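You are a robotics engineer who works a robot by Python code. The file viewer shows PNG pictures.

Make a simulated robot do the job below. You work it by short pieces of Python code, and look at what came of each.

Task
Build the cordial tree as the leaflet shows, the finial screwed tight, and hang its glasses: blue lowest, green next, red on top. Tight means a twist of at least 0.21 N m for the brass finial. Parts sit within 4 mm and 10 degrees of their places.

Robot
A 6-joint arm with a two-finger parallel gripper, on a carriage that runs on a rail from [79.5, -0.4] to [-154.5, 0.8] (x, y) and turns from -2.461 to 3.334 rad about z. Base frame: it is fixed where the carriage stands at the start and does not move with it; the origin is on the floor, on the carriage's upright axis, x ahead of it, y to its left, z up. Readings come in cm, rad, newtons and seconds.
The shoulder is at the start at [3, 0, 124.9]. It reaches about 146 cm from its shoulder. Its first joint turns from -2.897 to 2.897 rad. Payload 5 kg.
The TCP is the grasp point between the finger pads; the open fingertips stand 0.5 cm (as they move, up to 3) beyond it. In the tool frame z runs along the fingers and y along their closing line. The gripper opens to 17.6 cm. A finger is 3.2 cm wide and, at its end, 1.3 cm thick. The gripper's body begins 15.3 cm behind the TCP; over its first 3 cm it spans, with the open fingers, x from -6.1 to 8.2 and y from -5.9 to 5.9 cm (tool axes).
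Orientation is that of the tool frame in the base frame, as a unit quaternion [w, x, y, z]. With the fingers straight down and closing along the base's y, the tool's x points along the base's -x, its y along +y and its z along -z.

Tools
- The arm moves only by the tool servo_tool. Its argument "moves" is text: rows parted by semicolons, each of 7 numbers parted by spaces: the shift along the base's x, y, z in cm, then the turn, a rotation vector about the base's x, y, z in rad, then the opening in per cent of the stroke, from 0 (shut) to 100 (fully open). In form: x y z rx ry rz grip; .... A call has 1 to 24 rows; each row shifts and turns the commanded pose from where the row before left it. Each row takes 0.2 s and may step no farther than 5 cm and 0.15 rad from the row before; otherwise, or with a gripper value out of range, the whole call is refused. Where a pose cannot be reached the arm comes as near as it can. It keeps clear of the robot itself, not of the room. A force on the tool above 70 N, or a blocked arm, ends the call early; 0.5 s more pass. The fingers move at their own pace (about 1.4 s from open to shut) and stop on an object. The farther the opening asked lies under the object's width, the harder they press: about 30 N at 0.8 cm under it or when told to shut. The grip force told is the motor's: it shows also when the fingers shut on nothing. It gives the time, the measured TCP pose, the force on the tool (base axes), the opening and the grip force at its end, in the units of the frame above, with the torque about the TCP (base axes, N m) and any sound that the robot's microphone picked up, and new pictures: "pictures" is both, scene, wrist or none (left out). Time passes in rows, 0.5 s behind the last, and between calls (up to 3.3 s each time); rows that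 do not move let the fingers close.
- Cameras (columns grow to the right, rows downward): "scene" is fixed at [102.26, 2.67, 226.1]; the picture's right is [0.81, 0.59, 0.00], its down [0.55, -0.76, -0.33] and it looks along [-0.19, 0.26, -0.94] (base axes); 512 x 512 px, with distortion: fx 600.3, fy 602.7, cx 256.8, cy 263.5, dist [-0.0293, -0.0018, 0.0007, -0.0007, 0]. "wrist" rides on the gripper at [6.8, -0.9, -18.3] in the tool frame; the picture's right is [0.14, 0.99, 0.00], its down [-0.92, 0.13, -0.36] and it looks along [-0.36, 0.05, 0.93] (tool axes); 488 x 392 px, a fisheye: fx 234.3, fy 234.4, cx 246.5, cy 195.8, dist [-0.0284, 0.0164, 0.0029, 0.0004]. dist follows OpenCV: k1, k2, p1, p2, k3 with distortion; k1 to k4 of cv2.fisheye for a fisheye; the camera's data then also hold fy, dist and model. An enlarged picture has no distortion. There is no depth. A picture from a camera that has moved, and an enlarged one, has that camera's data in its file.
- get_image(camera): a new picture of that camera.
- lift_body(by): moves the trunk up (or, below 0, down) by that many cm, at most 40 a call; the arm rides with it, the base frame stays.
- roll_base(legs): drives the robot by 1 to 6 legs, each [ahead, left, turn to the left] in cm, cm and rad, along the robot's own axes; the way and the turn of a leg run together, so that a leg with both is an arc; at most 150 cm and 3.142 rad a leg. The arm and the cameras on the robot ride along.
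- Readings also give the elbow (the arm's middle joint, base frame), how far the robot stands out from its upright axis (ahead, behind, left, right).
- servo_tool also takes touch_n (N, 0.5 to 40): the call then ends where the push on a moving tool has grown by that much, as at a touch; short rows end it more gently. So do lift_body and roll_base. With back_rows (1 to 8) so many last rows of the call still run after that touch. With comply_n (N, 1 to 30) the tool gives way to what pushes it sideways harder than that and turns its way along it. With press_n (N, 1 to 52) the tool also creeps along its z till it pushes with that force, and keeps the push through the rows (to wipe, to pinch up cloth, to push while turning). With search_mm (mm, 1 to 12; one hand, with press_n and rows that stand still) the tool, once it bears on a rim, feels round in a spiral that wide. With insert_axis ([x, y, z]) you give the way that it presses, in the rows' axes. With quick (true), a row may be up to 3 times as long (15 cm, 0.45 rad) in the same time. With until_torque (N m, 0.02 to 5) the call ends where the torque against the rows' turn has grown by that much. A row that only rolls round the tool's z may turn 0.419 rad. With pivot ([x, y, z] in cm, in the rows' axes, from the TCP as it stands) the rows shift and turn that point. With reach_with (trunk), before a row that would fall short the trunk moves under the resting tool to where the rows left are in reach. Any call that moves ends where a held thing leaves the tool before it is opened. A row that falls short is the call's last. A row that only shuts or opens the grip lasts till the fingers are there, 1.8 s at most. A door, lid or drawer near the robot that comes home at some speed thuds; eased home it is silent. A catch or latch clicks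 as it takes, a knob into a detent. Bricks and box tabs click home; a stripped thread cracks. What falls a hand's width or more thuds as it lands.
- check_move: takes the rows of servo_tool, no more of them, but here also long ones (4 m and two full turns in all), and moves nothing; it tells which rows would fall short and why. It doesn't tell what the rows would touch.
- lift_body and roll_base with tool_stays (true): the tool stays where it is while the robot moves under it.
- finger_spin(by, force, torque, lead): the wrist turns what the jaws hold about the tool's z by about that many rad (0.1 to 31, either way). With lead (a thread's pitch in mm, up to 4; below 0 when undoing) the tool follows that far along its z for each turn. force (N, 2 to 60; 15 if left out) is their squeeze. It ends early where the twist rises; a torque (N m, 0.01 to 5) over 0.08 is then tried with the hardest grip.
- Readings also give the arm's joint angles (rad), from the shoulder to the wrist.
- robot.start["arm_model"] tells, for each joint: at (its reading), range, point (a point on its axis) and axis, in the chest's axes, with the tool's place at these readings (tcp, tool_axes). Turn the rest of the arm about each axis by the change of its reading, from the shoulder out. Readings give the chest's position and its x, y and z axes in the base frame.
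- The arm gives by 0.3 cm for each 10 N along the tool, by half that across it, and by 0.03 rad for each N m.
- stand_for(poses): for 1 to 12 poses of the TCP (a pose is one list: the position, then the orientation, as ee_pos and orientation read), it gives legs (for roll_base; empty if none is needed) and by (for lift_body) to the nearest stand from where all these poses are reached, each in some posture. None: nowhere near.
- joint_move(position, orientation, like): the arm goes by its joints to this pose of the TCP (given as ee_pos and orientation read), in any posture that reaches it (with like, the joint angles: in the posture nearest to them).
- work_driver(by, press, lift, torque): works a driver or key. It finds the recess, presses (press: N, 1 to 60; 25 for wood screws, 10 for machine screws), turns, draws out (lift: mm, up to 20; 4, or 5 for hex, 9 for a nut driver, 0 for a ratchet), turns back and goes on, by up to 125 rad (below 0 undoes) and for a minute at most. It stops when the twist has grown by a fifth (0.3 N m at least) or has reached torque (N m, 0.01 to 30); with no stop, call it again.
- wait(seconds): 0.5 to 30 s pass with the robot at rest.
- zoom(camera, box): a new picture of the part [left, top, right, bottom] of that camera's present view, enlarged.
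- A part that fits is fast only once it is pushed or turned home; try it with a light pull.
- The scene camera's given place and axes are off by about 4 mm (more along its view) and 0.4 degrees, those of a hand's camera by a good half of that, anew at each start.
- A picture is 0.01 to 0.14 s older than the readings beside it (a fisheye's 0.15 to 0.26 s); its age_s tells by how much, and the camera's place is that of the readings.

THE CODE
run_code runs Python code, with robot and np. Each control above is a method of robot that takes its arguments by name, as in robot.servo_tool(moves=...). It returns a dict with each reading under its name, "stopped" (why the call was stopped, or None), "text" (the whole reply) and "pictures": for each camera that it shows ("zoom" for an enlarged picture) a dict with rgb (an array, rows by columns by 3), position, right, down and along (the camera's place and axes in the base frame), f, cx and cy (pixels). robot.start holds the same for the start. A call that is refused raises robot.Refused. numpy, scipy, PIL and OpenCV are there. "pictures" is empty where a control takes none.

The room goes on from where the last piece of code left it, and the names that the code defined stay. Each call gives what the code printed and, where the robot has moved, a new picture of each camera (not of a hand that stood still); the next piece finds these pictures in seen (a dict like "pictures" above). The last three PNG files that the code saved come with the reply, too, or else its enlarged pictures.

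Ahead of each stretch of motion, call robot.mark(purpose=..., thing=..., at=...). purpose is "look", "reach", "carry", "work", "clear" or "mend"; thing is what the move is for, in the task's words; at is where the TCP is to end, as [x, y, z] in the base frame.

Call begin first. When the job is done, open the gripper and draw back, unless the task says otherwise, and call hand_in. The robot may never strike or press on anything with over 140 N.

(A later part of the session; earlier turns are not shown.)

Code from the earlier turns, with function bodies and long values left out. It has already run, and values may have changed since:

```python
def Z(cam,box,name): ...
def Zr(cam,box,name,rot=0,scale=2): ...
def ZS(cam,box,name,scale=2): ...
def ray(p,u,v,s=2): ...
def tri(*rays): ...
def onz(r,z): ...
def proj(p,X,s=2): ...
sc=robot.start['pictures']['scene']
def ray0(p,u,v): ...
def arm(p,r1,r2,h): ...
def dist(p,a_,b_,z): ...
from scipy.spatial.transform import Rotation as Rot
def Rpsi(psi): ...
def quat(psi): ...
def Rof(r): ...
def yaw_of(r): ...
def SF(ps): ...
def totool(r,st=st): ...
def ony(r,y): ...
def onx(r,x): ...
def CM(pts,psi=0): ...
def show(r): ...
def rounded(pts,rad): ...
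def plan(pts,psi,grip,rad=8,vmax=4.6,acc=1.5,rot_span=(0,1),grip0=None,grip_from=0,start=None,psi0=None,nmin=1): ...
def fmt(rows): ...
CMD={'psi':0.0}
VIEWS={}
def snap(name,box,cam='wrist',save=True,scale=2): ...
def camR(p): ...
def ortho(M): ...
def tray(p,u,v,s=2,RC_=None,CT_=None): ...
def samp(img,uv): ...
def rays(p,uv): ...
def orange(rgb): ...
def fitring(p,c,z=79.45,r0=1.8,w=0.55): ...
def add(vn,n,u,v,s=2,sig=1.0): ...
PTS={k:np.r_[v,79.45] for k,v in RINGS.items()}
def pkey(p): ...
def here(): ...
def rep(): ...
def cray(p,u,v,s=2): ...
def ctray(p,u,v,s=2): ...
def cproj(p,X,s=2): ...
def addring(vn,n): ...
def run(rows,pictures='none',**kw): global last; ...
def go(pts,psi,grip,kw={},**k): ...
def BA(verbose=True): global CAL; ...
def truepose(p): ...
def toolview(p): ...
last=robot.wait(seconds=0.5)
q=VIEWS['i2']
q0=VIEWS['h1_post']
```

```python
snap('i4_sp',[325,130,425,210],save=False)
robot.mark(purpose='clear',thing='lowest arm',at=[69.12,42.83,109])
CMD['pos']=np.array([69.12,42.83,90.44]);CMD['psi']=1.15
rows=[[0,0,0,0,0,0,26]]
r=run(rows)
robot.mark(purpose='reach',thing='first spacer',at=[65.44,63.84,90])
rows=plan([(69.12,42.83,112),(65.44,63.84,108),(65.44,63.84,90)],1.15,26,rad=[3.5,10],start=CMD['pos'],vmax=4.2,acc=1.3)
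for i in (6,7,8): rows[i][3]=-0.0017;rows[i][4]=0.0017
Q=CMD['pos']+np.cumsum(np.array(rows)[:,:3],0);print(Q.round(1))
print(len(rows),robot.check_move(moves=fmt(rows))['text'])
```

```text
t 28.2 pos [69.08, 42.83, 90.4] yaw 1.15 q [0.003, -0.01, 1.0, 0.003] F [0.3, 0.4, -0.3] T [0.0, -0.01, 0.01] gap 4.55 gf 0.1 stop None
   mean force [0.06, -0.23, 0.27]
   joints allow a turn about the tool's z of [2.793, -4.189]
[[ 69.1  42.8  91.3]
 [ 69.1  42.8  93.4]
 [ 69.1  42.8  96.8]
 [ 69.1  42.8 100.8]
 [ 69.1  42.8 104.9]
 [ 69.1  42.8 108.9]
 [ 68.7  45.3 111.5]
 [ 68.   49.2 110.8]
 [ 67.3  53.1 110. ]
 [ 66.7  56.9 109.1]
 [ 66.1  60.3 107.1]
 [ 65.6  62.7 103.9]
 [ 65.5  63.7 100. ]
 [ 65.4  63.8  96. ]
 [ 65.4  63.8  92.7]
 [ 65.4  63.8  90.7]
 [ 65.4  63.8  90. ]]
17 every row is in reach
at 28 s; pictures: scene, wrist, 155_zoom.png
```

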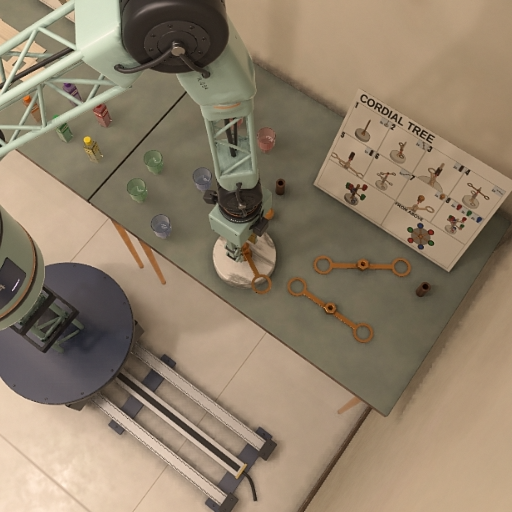

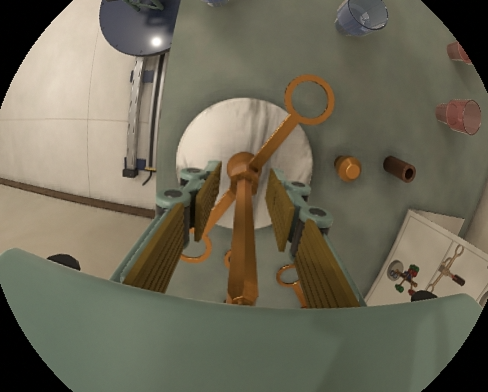

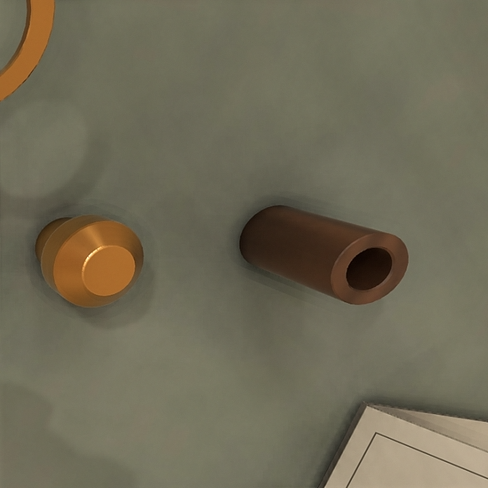

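```python
add('i4_sp','fin',108,270.5,1);add('i4_sp','sp1',369,268.5,1)
BA(False);print({k:PTS[k].round(2) for k in ('sp1','fin','tip')},CAL['CT'])
print('leaflet top',onx(ray0(sc,359,90),72).round(1))
s=PTS['sp1']
robot.mark(purpose='reach',thing='first spacer',at=[float(s[0]),float(s[1]),85.2])
rows=plan([(69.12,42.83,112),(s[0],s[1],108),(s[0],s[1],85.2)],1.15,26,rad=[3.5,10],start=CMD['pos'],vmax=4.2,acc=1.1)
for i in (7,8,9): rows[i][3]=-0.0017;rows[i][4]=0.0017
r=run(rows)
rep()
p=snap('s1',[205,150,290,235])
```

```text
{'sp1': array([65.46, 63.86, 84.56]), 'fin': array([67.09, 55.75, 83.62]), 'tip': array([ 69.19,  42.81, 104.1 ])} [  6.89569507  -0.67450749 -18.27716987]
leaflet top [ 72.   85.5 106. ]
t 32.4 pos [65.54, 63.89, 85.07] yaw 1.03 q [-0.001, -0.009, 1.0, 0.0] F [0.6, 0.8, -0.1] T [-0.01, 0.04, -0.02] gap 4.55 gf 0.1 stop None
   joints allow a turn about the tool's z of [1.92, -4.014]
cam-tcp [65.501 64.033 85.21 ] yaw 1.12 tilt [0.0033 0.0049] read [65.54, 63.89, 85.07]
at 32 s; pictures: scene, wrist, s1.png
```

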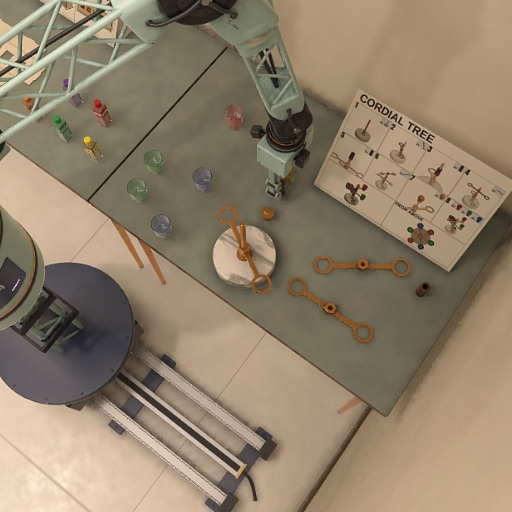

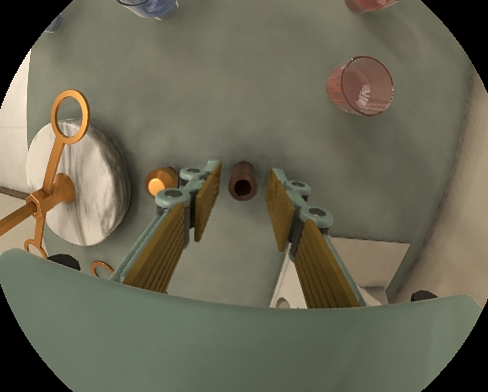

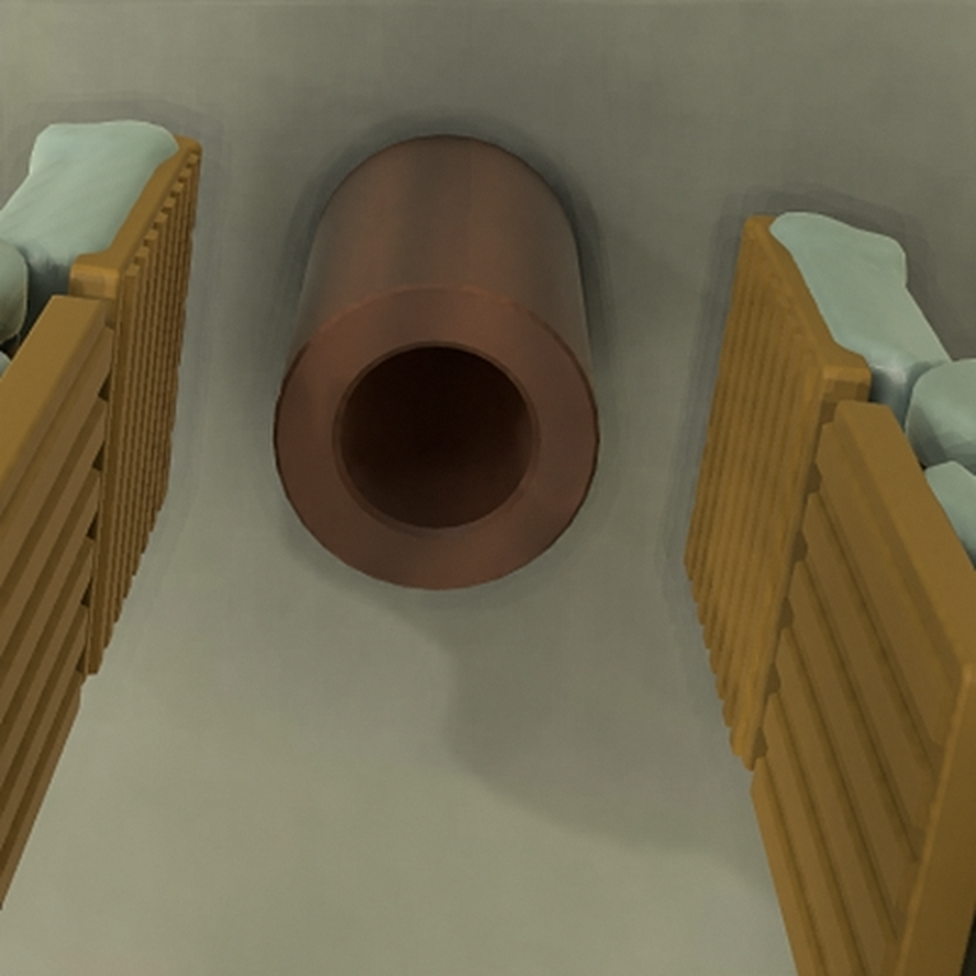

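```python
q=VIEWS['s1'];c_=onz(ctray(q,437,437),0.6);print(c_,np.linalg.norm(onz(ctray(q,274,430),0.6)-onz(ctray(q,599,440),0.6)))
snap('s1_glass',[315,40,410,135],save=False)
d=Rpsi(CMD['psi'])@np.r_[c_[:2],0];print(d)
r=run([[d[0]*0.7,d[1]*0.7,0,0,0,0,20],[0,0,0,0,0,0,8]])
rep()
p=snap('s1b',[205,150,290,235])
```

```text
[ 0.12732337 -0.09051323  0.6       ] 2.4869104358386553
[-0.12548113 -0.09305037  0.        ]
t 33.5 pos [65.39, 64.03, 85.23] yaw 1.03 q [-0.001, -0.009, 1.0, 0.001] F [-0.2, -0.2, -0.3] T [0.0, 0.02, 0.0] gap 2.46 gf 29.6 stop None
   joints allow a turn about the tool's z of [1.92, -4.014]
cam-tcp [65.456 63.835 85.235] yaw 1.07 tilt [0.0032 0.0041] read [65.39, 64.03, 85.23]
at 34 s; pictures: scene, wrist, s1b.png
```

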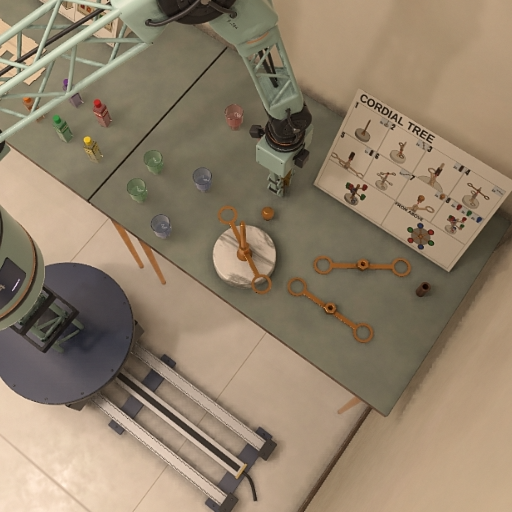

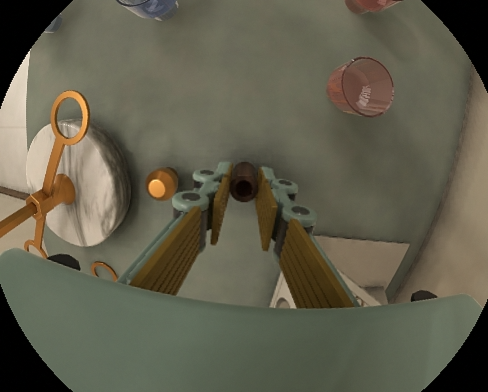

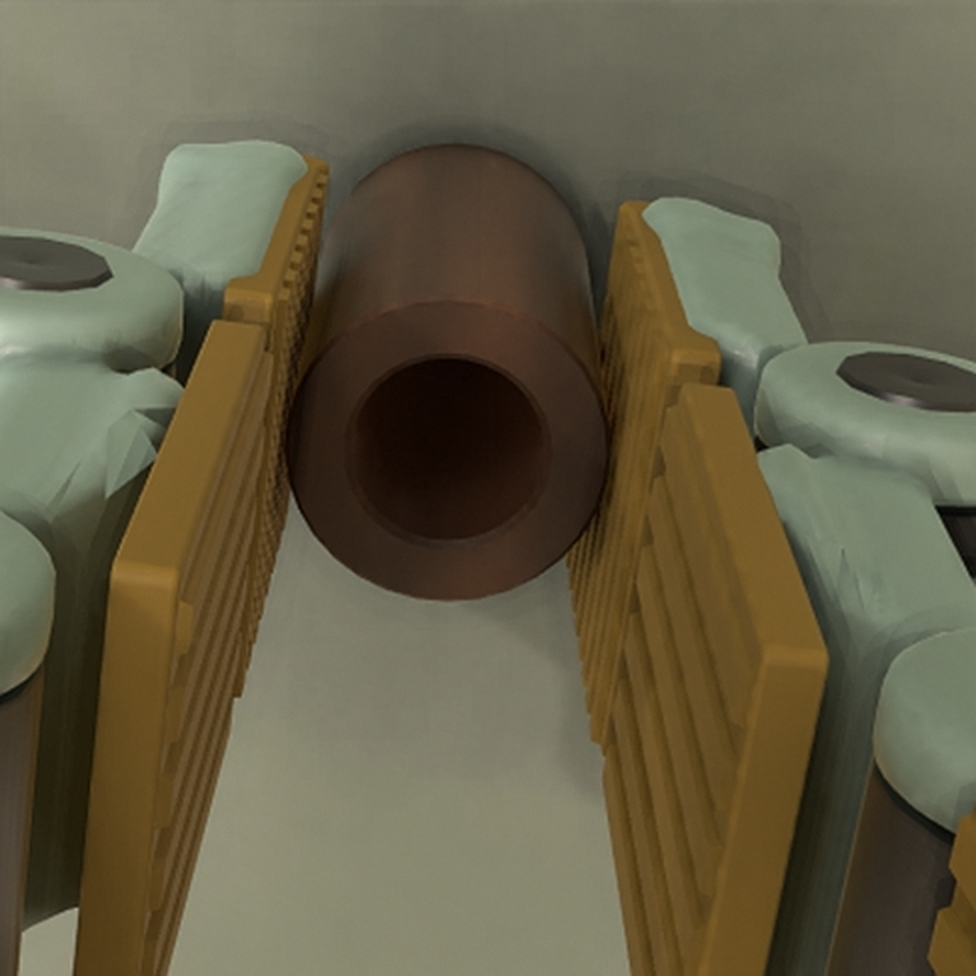

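```python
q=VIEWS['s1b'];c_=onz(ctray(q,448,449),0.6);print(c_,onz(ctray(q,462,144),5.6))
robot.mark(purpose='carry',thing='first spacer',at=[69.14,42.83,110.6])
rows=plan([(CMD['pos'][0],CMD['pos'][1],112.5),(69.14,42.82,112.5),(69.14,42.82,110.6)],1.15,8,rad=[12,2],start=CMD['pos'],vmax=4.2,acc=1.0)
Q=CMD['pos']+np.cumsum(np.array(rows)[:,:3],0);print(Q.round(1)[-8:])
t=robot.check_move(moves=fmt(rows))['text'];print(t)
if t.startswith('every'):
    r=run(rows);rep()
    p=snap('s1c',[212,125,282,205])
```

```text
[0.04223727 0.00594469 0.6       ] [ 1.22595013 -0.08893326  5.6       ]
[[ 65.9  61.1 109.6]
 [ 66.5  57.7 111.8]
 [ 67.2  53.8 112.5]
 [ 67.9  49.7 112.5]
 [ 68.5  46.3 112.5]
 [ 69.   43.8 112.3]
 [ 69.1  42.9 111.2]
 [ 69.1  42.8 110.6]]
every row is in reach
t 36.9 pos [69.03, 42.95, 110.68] yaw 1.03 q [-0.001, -0.009, 1.0, 0.001] F [0.4, 0.3, -0.8] T [-0.02, 0.01, -0.02] gap 2.46 gf 29.6 stop None
   joints allow a turn about the tool's z of [2.269, -3.665]
cam-tcp [ 69.088  42.981 110.544] yaw 1.19 tilt [0.0006 0.0039] read [69.03, 42.95, 110.68]
at 37 s; pictures: scene, wrist, s1c.png
```

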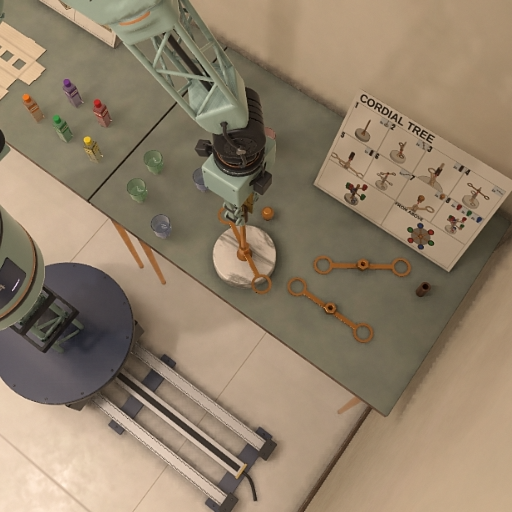

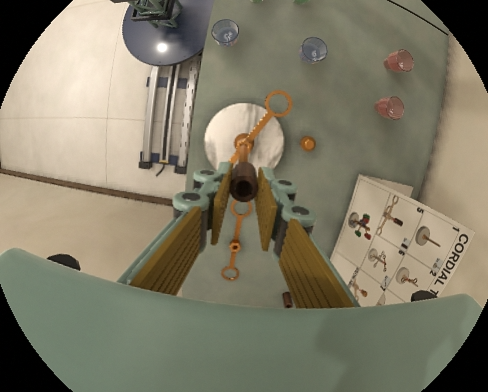

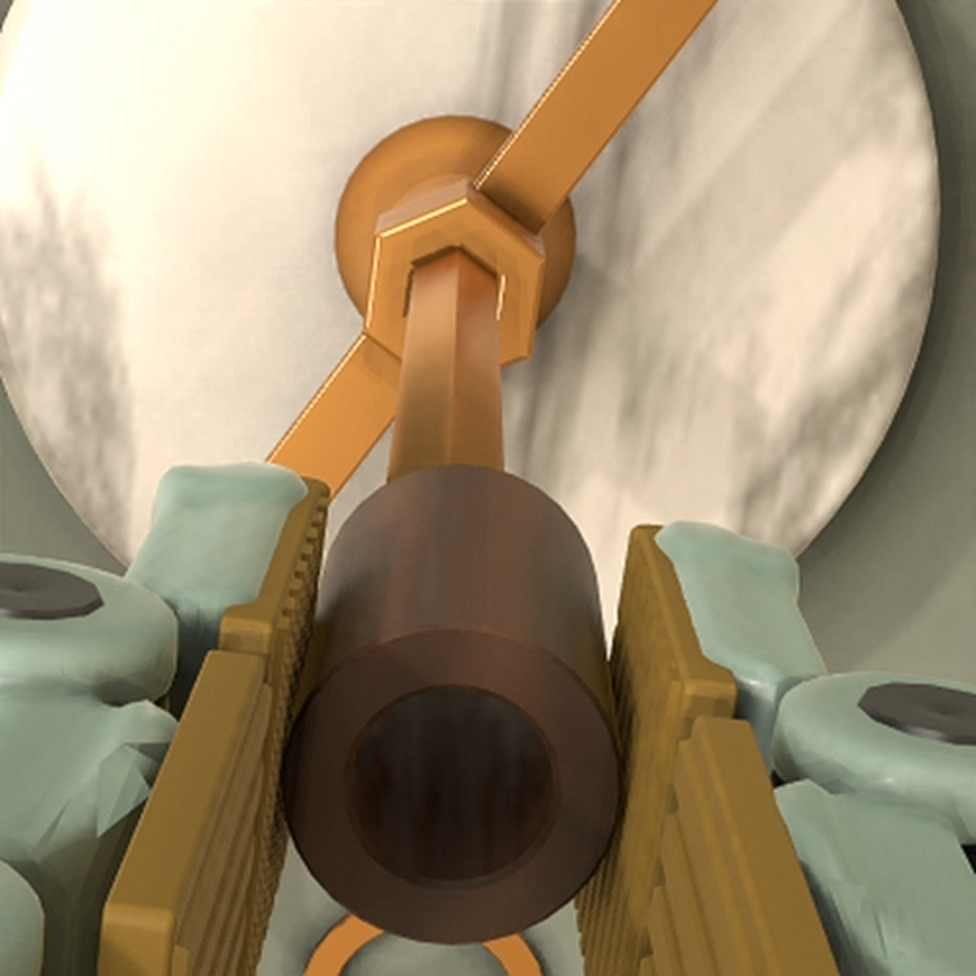

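```python
q=VIEWS['s1c'];P,R=truepose(q)
h=onz(cray(q,455,296.3),88.7);print('post as seen',h,'TCP',P,'diff',h-P)
hh=onz(ctray(q,455,296.3),110.6-88.7);print('in tool',hh)
for uv,sg in [((388,472),-1),((504,470),1)]:
    print(onx(ctray(q,*uv),0.35 if sg<0 else 0.0))
print('spacer',onz(ctray(q,450,783),0.6))
```

```text
post as seen [69.20384529 42.78614047 88.7       ] TCP [ 69.08834803  42.98099382 110.54424002] diff [  0.11549727  -0.19485335 -21.84424002]
in tool [-0.2064662  -0.21046461 21.9       ]
[ 0.35       -0.79005666  8.52009419]
[ 0.          0.431083   10.74961725]
spacer [ 0.05515009 -0.01792372  0.6       ]
at 37 s; pictures: none, as the robot has not moved
```

```python
robot.mark(purpose='carry',thing='first spacer',at=[69.2,42.83,94.3])
r=run([[0.07,-0.07,-0.3,0,0,0,8],[0.07,-0.07,-0.4,0,0,0,8],[0,0,-0.5,0,0,0,8],[0,0,-0.5,0,0,0,8],[0,0,-0.4,0,0,0,8]]+[[0,0,-0.3,0,0,0,8]]*4,touch_n=10)
rep()
p=snap('s1d',[212,125,282,205])
```

```text
t 39.1 pos [69.32, 42.84, 107.35] yaw 1.15 q [-0.001, -0.01, 1.0, 0.004] F [-1.6, 1.9, 1.5] T [0.18, 0.06, -0.03] gap 2.46 gf 29.5 stop None
   joints allow a turn about the tool's z of [2.269, -3.665]
cam-tcp [ 69.291  42.779 107.369] yaw 1.03 tilt [0.0086 0.0061] read [69.32, 42.84, 107.35]
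at 39 s; pictures: scene, wrist, s1d.png
```

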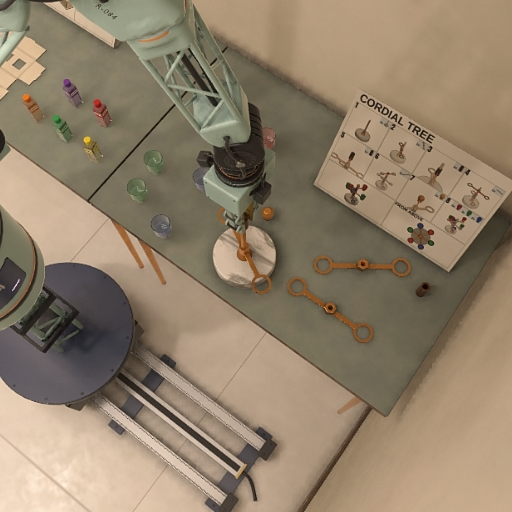

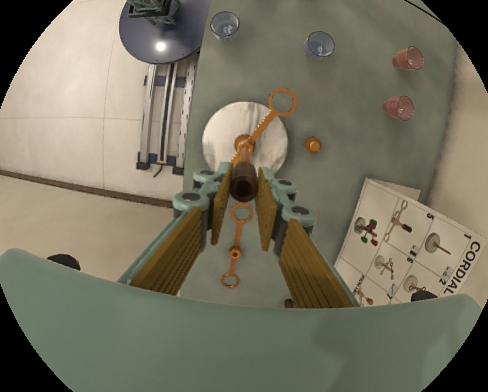

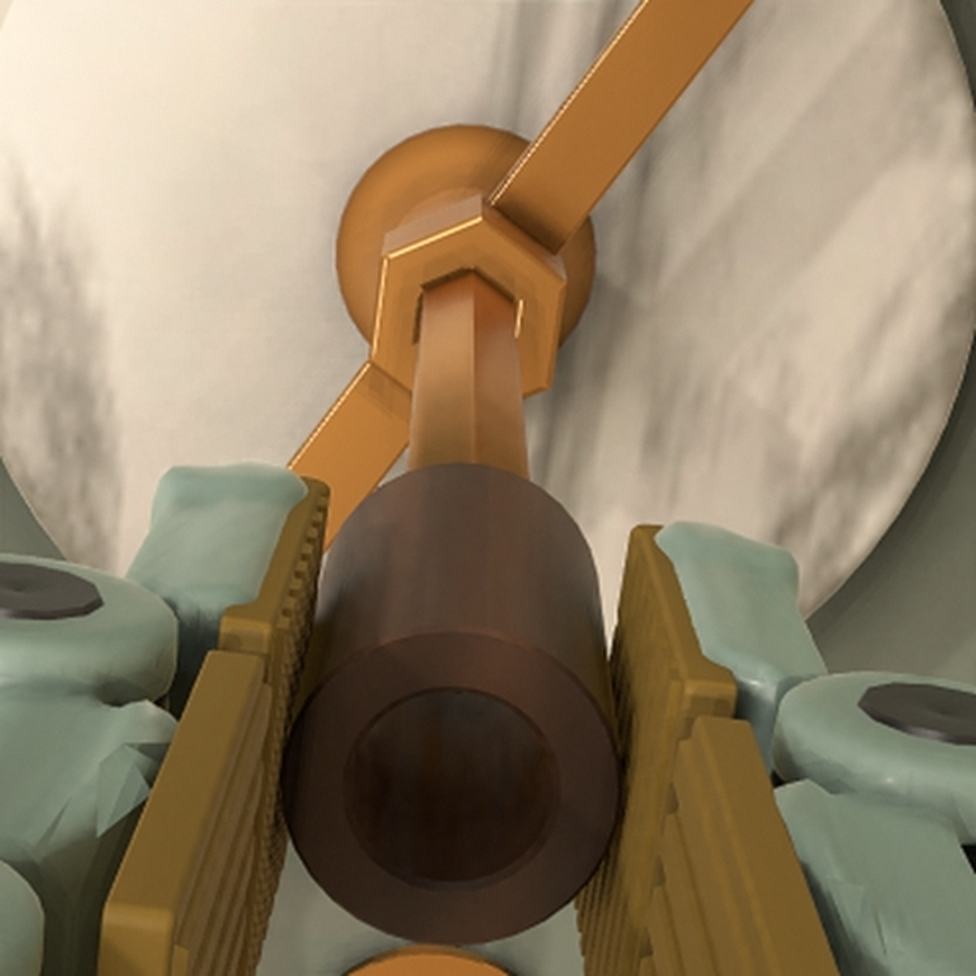

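```python
r=run([[-0.05,0.05,-0.4,0,0,0,8]]+[[0,0,-0.75,0,0,0,8]]*16+[[0,0,-0.3,0,0,0,8]]*5,touch_n=12,comply_n=2)
rep()
p=snap('s1e',[190,110,330,250])
```

```text
t 45.5 pos [69.22, 42.83, 94.13] yaw 1.03 q [0.001, -0.009, 1.0, -0.003] F [-0.6, -0.1, 0.8] T [0.05, 0.02, -0.02] gap 2.46 gf 29.7 stop stopped in row 22: the force on the tool changed by as much as was asked; the commanded pose now lies on the row's line, as far along as the tool got
   joints allow a turn about the tool's z of [2.269, -3.84]
   stopped in row 22 the force on the tool changed by as much as was asked; the commanded pose now lies on the row's line, as far along as the tool got
clock: 45.5
ee_pos: [69.22, 42.83, 94.13]
orientation: [0.001, -0.009, 1.0, -0.003]
force: [-0.6, -0.1, 0.8]
ft_torque: [0.05, 0.02, -0.02]
finger_gap: 2.46
finger_force: 29.7
joint angles: [-0.764, 0.894, 0.0, 2.157, -0.047, 0.094, 0.792]
elbow: [62.69, 36.95, 173.84]
joints allow a turn about the tool's z of: [2.269, -3.84]
trunk travel left (down, up): [-33.4, 1.6]
robot x, y, heading: [21.27, -0.04, -0.002]
stands out: [81.3, 198.8, 49.6, 24.7]
chest position: [21.25, 0.02, 136.67]
chest axes: [[1.0, -0.0003, 0.0], [0.0003, 1.0, -0.0001], [0.0, 0.0001, 1.0]]
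stopped in row 22: the force on the tool changed by as much as was asked; the commanded pose now lies on the row's line, as far along as the tool got
cam-tcp [69.166 42.775 94.227] yaw 1.06 tilt [-0.0039  0.0014] read [69.22, 42.83, 94.13]
at 45 s; pictures: scene, wrist, s1e.png
```

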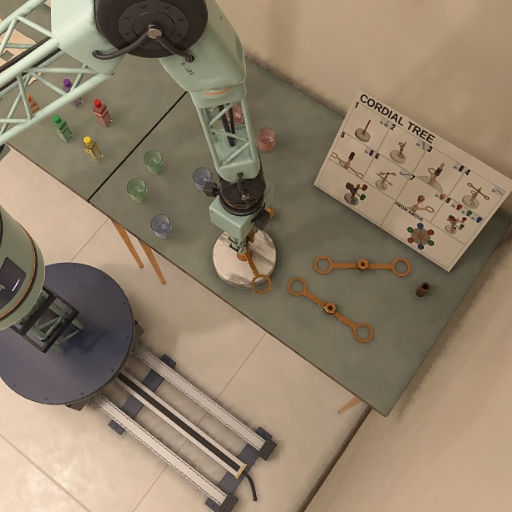

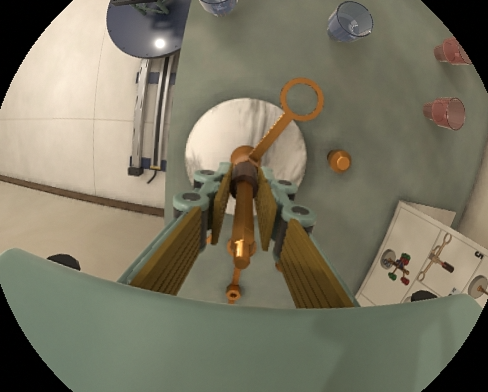

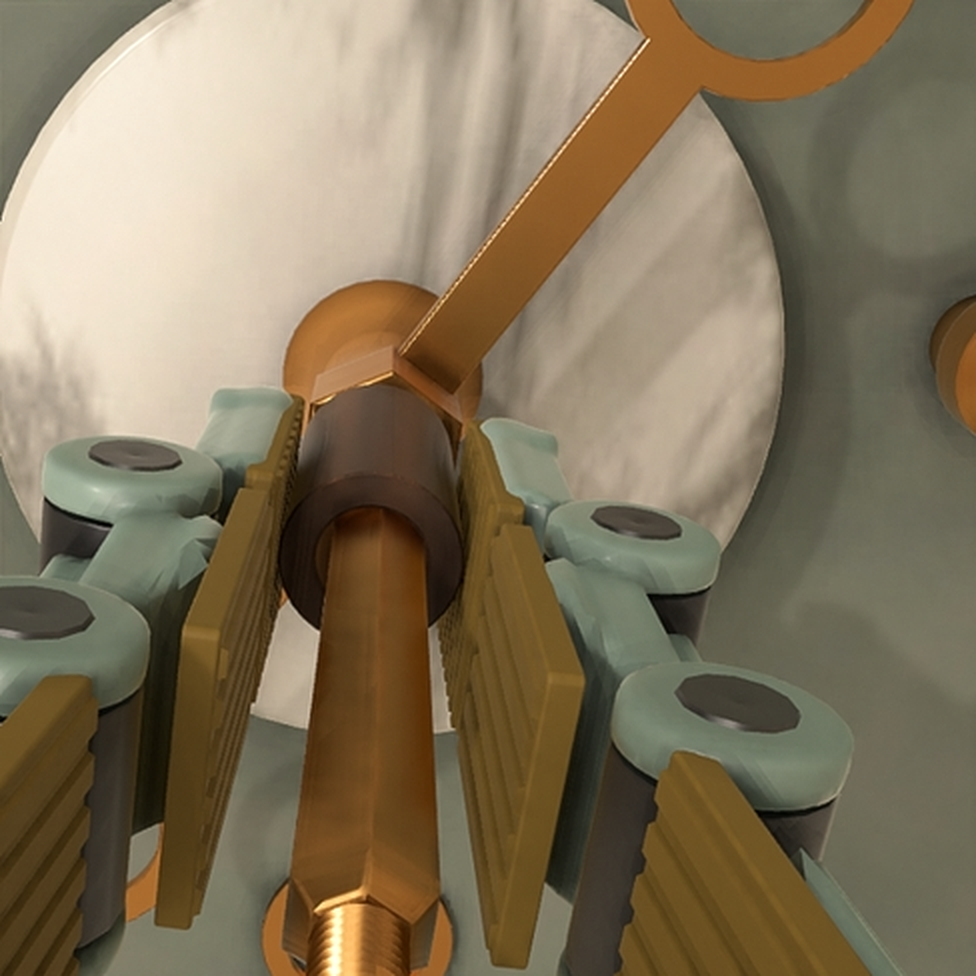

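```python
def level(rows,idx):
    R=Rof(last);t=Rot.from_matrix(Rpsi(yaw_of(last))@R.T).as_rotvec()
    for i in idx: rows[i][3]+=t[0]/len(idx);rows[i][4]+=t[1]/len(idx)
    print('levelling by',t.round(4));return rows
CMD['pos']=np.array([69.19,42.81,94.17]);CMD['psi']=1.1
robot.mark(purpose='clear',thing='first spacer',at=[69.19,42.81,94.17])
r=run([[0,0,0,0,0,0,26]])
h=PTS['hubB'];bB=np.degrees(np.arctan2(*(PTS['B2']-PTS['B1'])[1::-1]));print(h,bB)
robot.mark(purpose='reach',thing='middle arm',at=[float(h[0]),float(h[1]),83.5])
rows=plan([(79,43.0,96),(h[0],h[1],95),(h[0],h[1],83.5)],bB-30,26,rad=[4,8],start=CMD['pos'],vmax=4.0,acc=1.0,rot_span=(0.27,0.9))
rows=level(rows,(4,5,6))
Q=CMD['pos']+np.cumsum(np.array(rows)[:,:3],0);print(np.c_[Q,np.degrees(np.cumsum(np.array(rows)[:,5]))].round(1))
t=robot.check_move(moves=fmt(rows))['text'];print(t)
if t.startswith('every'):
    r=run(rows);rep()
    p=snap('b1',[205,150,290,235])
```

```text
t 46.0 pos [69.21, 42.82, 94.12] yaw 1.03 q [0.001, -0.009, 1.0, -0.003] F [0.5, 0.2, -0.3] T [0.0, 0.02, 0.0] gap 4.57 gf 0.1 stop None
   mean force [0.23, 0.46, 0.32]
   joints allow a turn about the tool's z of [2.269, -3.84]
[94.43650905 44.54765692 81.68077562] -0.1679228158306139
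levelling by [ 0.006   0.0021 -0.    ]
[[ 69.8  42.8  94.3  -0. ]
 [ 71.4  42.9  94.6  -0. ]
 [ 73.8  42.9  95.   -0. ]
 [ 77.2  43.   95.6  -1.1]
 [ 80.8  43.2  95.8  -4.2]
 [ 84.5  43.5  95.6  -8.2]
 [ 88.1  43.9  95.3 -12.8]
 [ 91.5  44.3  94.  -17.5]
 [ 93.7  44.5  91.1 -22.1]
 [ 94.4  44.5  87.9 -26.3]
 [ 94.4  44.5  85.5 -29.6]
 [ 94.4  44.5  84.1 -31.3]
 [ 94.4  44.5  83.5 -31.3]]
every row is in reach
t 49.0 pos [94.55, 44.55, 83.33] yaw -30.16 q [-0.005, 0.26, 0.965, 0.0] F [0.5, -0.5, 1.4] T [-0.01, -0.01, -0.05] gap 4.57 gf 0.0 stop None
   joints allow a turn about the tool's z of [1.92, -4.014]
cam-tcp [94.571 44.598 83.407] yaw -30.12 tilt [0.0066 0.0105] read [94.55, 44.55, 83.33]
at 49 s; pictures: scene, wrist, b1.png
```

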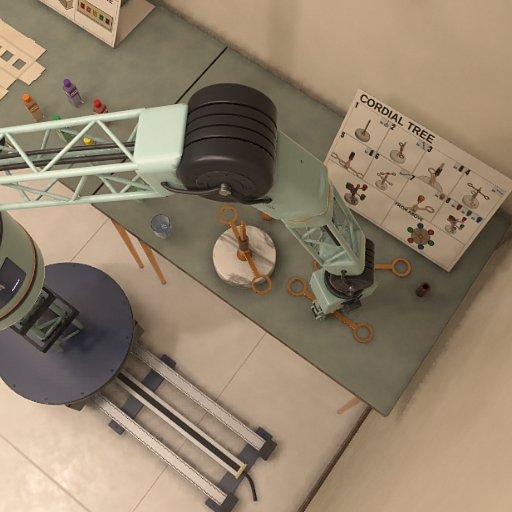

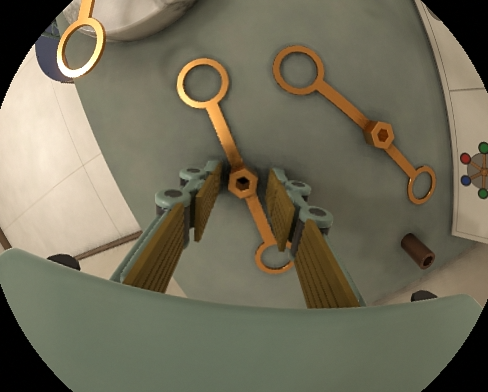

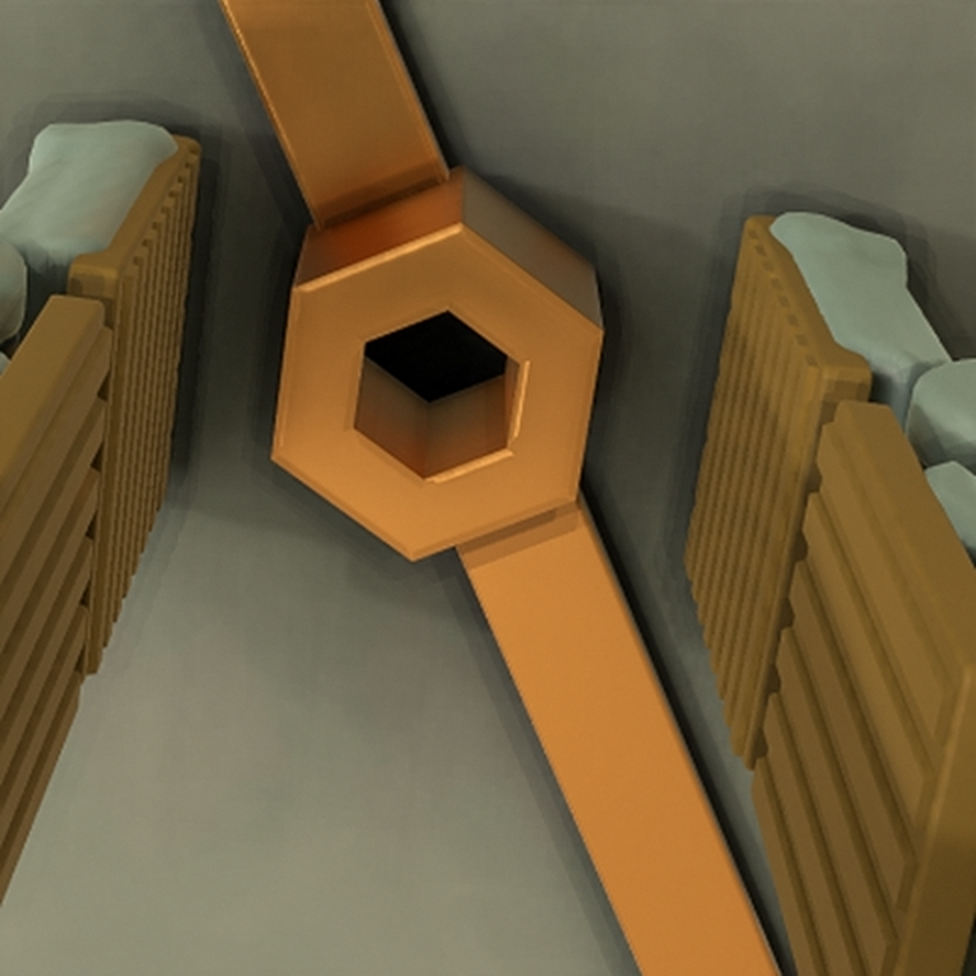

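```python
q=VIEWS['b1']
hv=[(293,286),(462,224),(603,331),(578,497),(414,561),(272,458)]
H=np.array([onz(ctray(q,*uv),1.72) for uv in hv]);c_=H.mean(0);print(c_,[np.linalg.norm(H[i]-H[i+3]).round(3) for i in range(3)])
snap('b1_C1',[265,35,335,105],save=False);snap('b1_C2',[395,155,450,210],save=False);snap('b1_B1',[168,48,238,118],save=False)
snap('b1_sp2',[390,220,450,280]);snap('b1_hubC',[350,105,410,165])
for vn,n in [('b1_C1','C1'),('b1_C2','C2'),('b1_B1','B1')]: addring(vn,n)
d=Rpsi(CMD['psi'])@np.r_[c_[:2],0];print(d)
r=run([[d[0]*0.6,d[1]*0.6,0.03,-0.004,-0.006,0,20],[0,0,0,0,0,0,9]])
rep()
p=snap('b2',[222,162,267,207])
```

```text
[ 0.08187077 -0.10349708  1.72      ] [np.float64(2.902), np.float64(2.893), np.float64(2.883)]
b1_C1 C1 (array([86.377, 53.184, 79.932]), np.float64(1.793), np.float64(0.009))
b1_C2 C2 (array([102.903,  64.494,  79.933]), np.float64(1.711), np.float64(0.009))
b1_B1 B1 (array([84.269, 44.485, 79.934]), np.float64(1.772), np.float64(0.005))
[-0.1227929  -0.04833605  0.        ]
t 49.9 pos [94.42, 44.54, 83.49] yaw -30.13 q [0.002, 0.26, 0.966, 0.002] F [0.3, -0.6, 0.4] T [-0.01, 0.06, -0.01] gap 2.52 gf 26.2 stop None
   joints allow a turn about the tool's z of [1.92, -4.014]
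cam-tcp [94.502 44.506 83.562] yaw -30.15 tilt [ 0.0061 -0.006 ] read [94.42, 44.54, 83.49]
at 50 s; pictures: scene, wrist, b1_sp2.png, b1_hubC.png, b2.png
```

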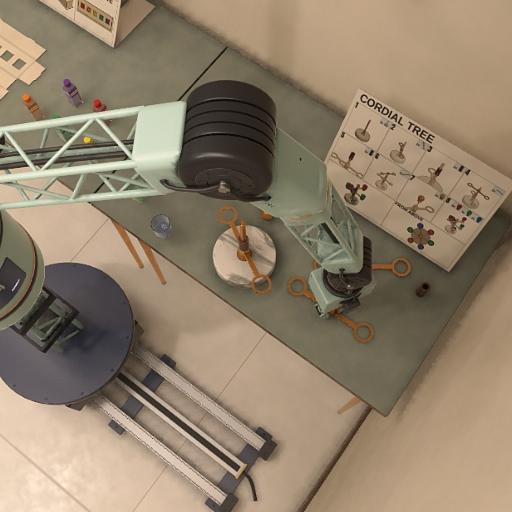

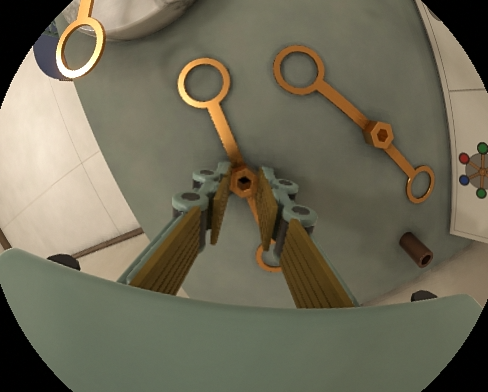

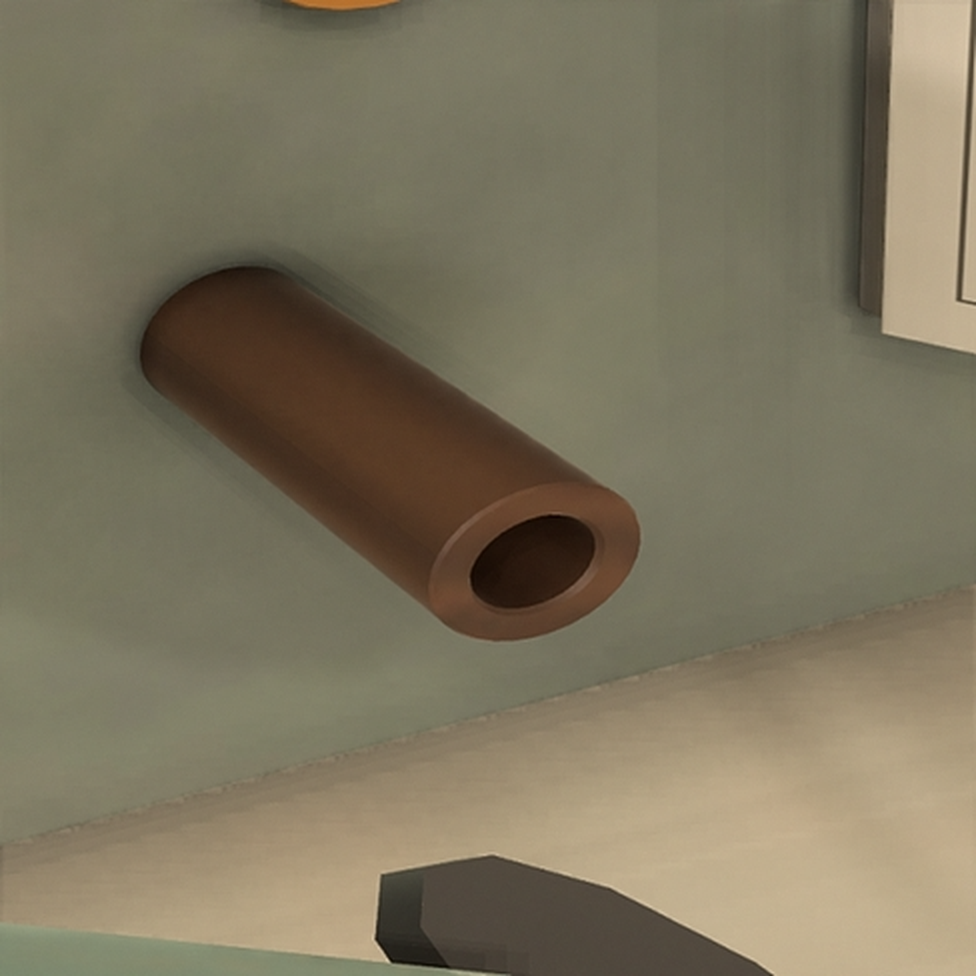

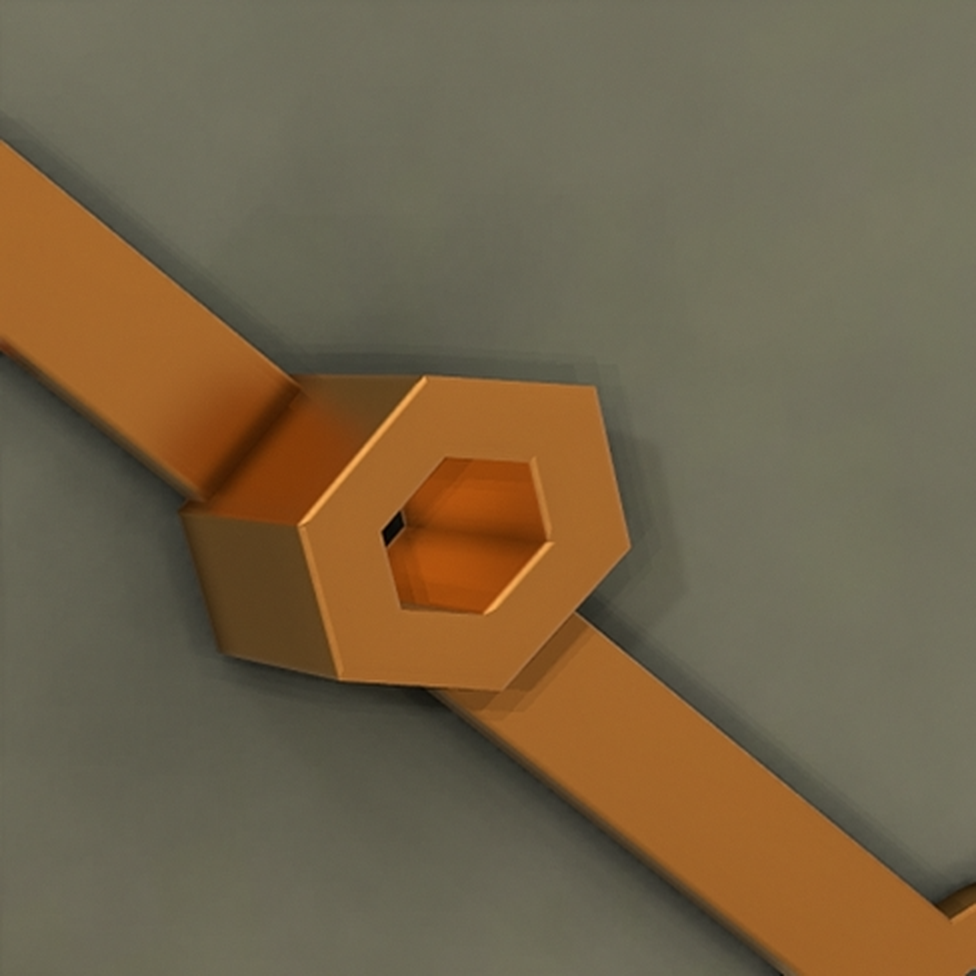

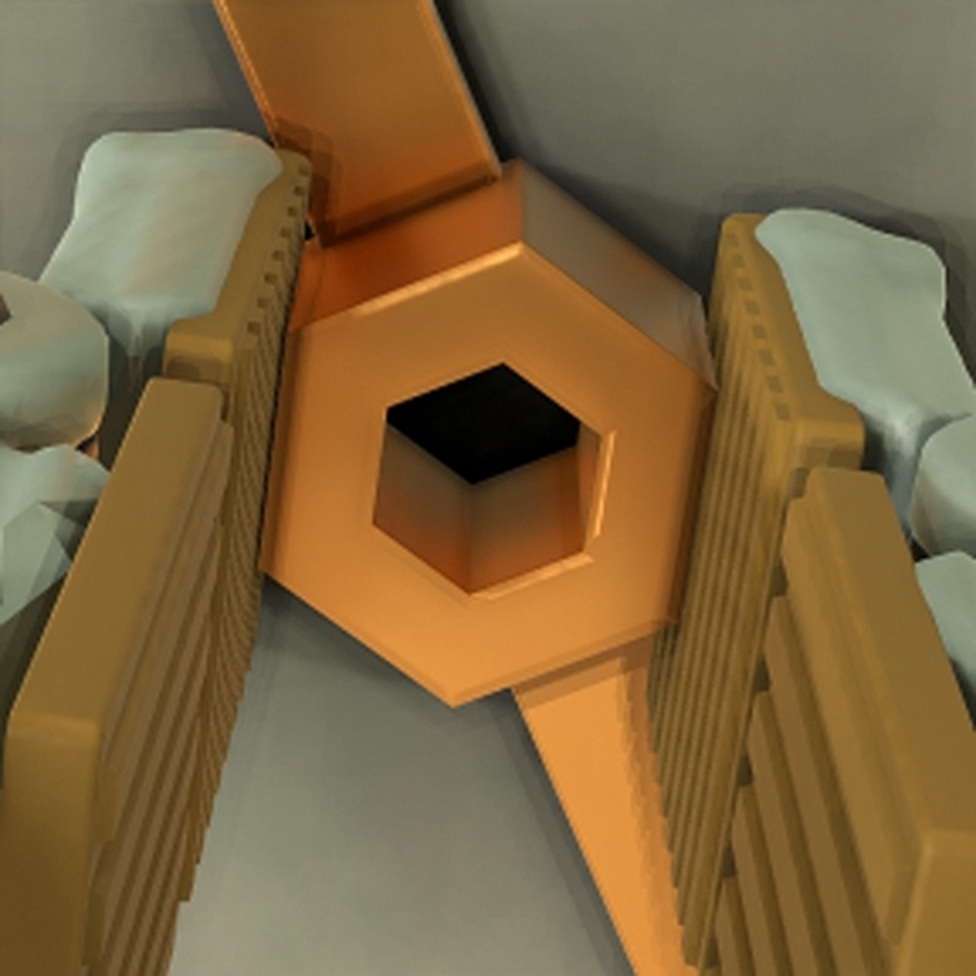

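```python
add('b1_sp2','sp2',534,562);add('b1_hubC','hubC',467,535);add('b1','hubB',437,396)
q=VIEWS['b2'];H=np.array([onz(ctray(q,*uv),1.85) for uv in [(388,407),(503,362),(606,433),(587,554),(472,595),(373,523)]]);hb=H.mean(0);print(hb)
robot.mark(purpose='carry',thing='middle arm',at=[69.24,42.82,108.9])
rows=plan([(CMD['pos'][0],CMD['pos'][1],111),(69.24,42.82,110.5),(69.24,42.82,108.9)],1.35,9,rad=[10,1.5],start=CMD['pos'],rot_span=(0.2,0.9),vmax=4.2,acc=0.9)
Q=CMD['pos']+np.cumsum(np.array(rows)[:,:3],0);print(np.c_[Q,np.degrees(np.cumsum(np.array(rows)[:,5]))].round(1))
t=robot.check_move(moves=fmt(rows))['text'];print(t)
if t.startswith('every'):
    r=run(rows);rep()
    p=snap('b3',[212,125,282,205])
```

```text
[0.07428658 0.02617912 1.85      ]
[[ 94.4  44.5  84.1   0. ]
 [ 94.4  44.5  85.6   0. ]
 [ 94.4  44.5  87.8   0. ]
 [ 94.4  44.5  90.9   0.9]
 [ 94.4  44.5  94.9   2.9]
 [ 94.4  44.5  98.8   5.4]
 [ 94.3  44.5 102.7   8.2]
 [ 93.3  44.4 106.5  11.3]
 [ 90.7  44.3 109.4  14.6]
 [ 87.   44.  110.7  17.9]
 [ 83.1  43.8 110.8  21.1]
 [ 79.1  43.5 110.7  24.2]
 [ 75.3  43.2 110.6  26.9]
 [ 72.2  43.  110.6  29.3]
 [ 70.1  42.9 110.4  31.1]
 [ 69.3  42.8 109.4  31.5]
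 [ 69.2  42.8 108.9  31.5]]
every row is in reach
t 53.8 pos [69.2, 42.72, 108.99] yaw 1.60 q [0.002, -0.014, 1.0, 0.001] F [-0.3, -1.0, -1.0] T [0.04, -0.04, 0.0] gap 2.52 gf 26.9 stop None
   joints allow a turn about the tool's z of [2.269, -3.665]
cam-tcp [ 69.294  42.853 108.99 ] yaw 1.56 tilt [ 0.0043 -0.0022] read [69.2, 42.72, 108.99]
at 54 s; pictures: scene, wrist, b3.png
```

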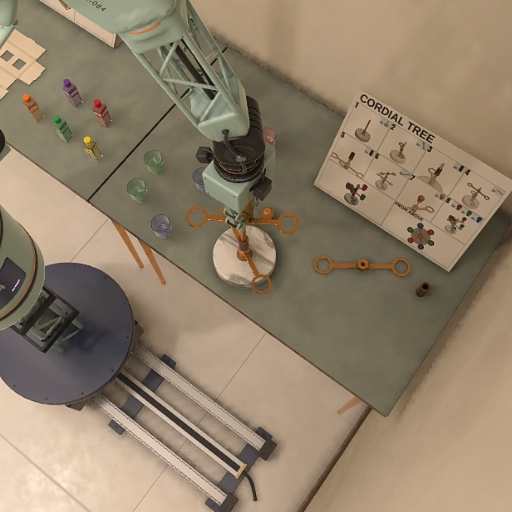

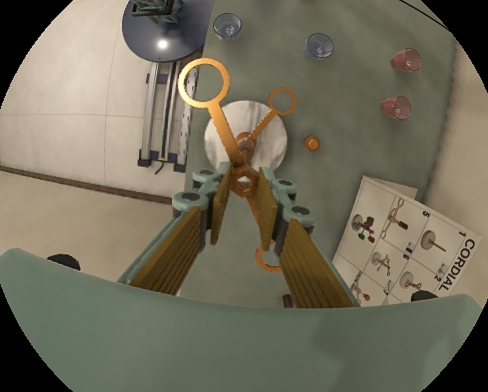

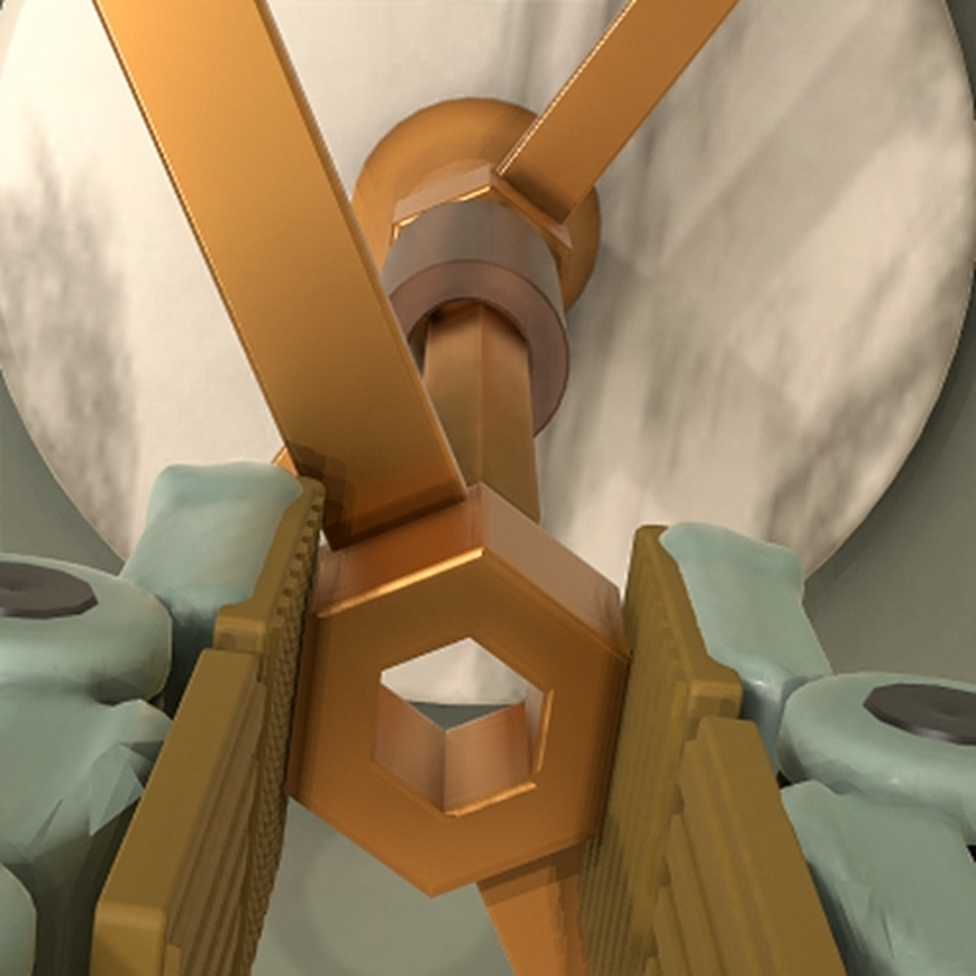

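```python
q=VIEWS['b3'];P,R=truepose(q)
h=onz(cray(q,475,348),93.65);hubw=P+R@np.r_[hb[:2],3.85];print('post seen',h,'hub bottom',hubw,'diff',h-hubw)
d=(h-hubw)[:2];d=np.clip(d*0.5,-0.12,0.12)
robot.mark(purpose='carry',thing='middle arm',at=[69.24,42.82,106.7])
r=run([[d[0],d[1],-0.3,0,0,-0.002,9]]+[[0,0,-0.45,0,0,0,9]]*3+[[0,0,-0.35,0,0,0,9],[0,0,-0.2,0,0,0,9]],touch_n=5)
rep()
p=snap('b4',[222,162,267,207])
```

```text
post seen [68.96330582 42.94980214 93.65      ] hub bottom [ 69.22768972  42.89379035 105.14004065] diff [ -0.2643839    0.05601179 -11.49004065]
t 55.4 pos [69.16, 42.76, 106.74] yaw 1.60 q [0.003, -0.014, 1.0, 0.001] F [-0.4, 0.3, -2.5] T [-0.02, 0.0, 0.02] gap 2.52 gf 26.4 stop None
   joints allow a turn about the tool's z of [2.269, -3.665]
cam-tcp [ 69.125  42.775 106.73 ] yaw 1.57 tilt [ 0.0038 -0.0023] read [69.16, 42.76, 106.74]
at 55 s; pictures: scene, wrist, b4.png
```

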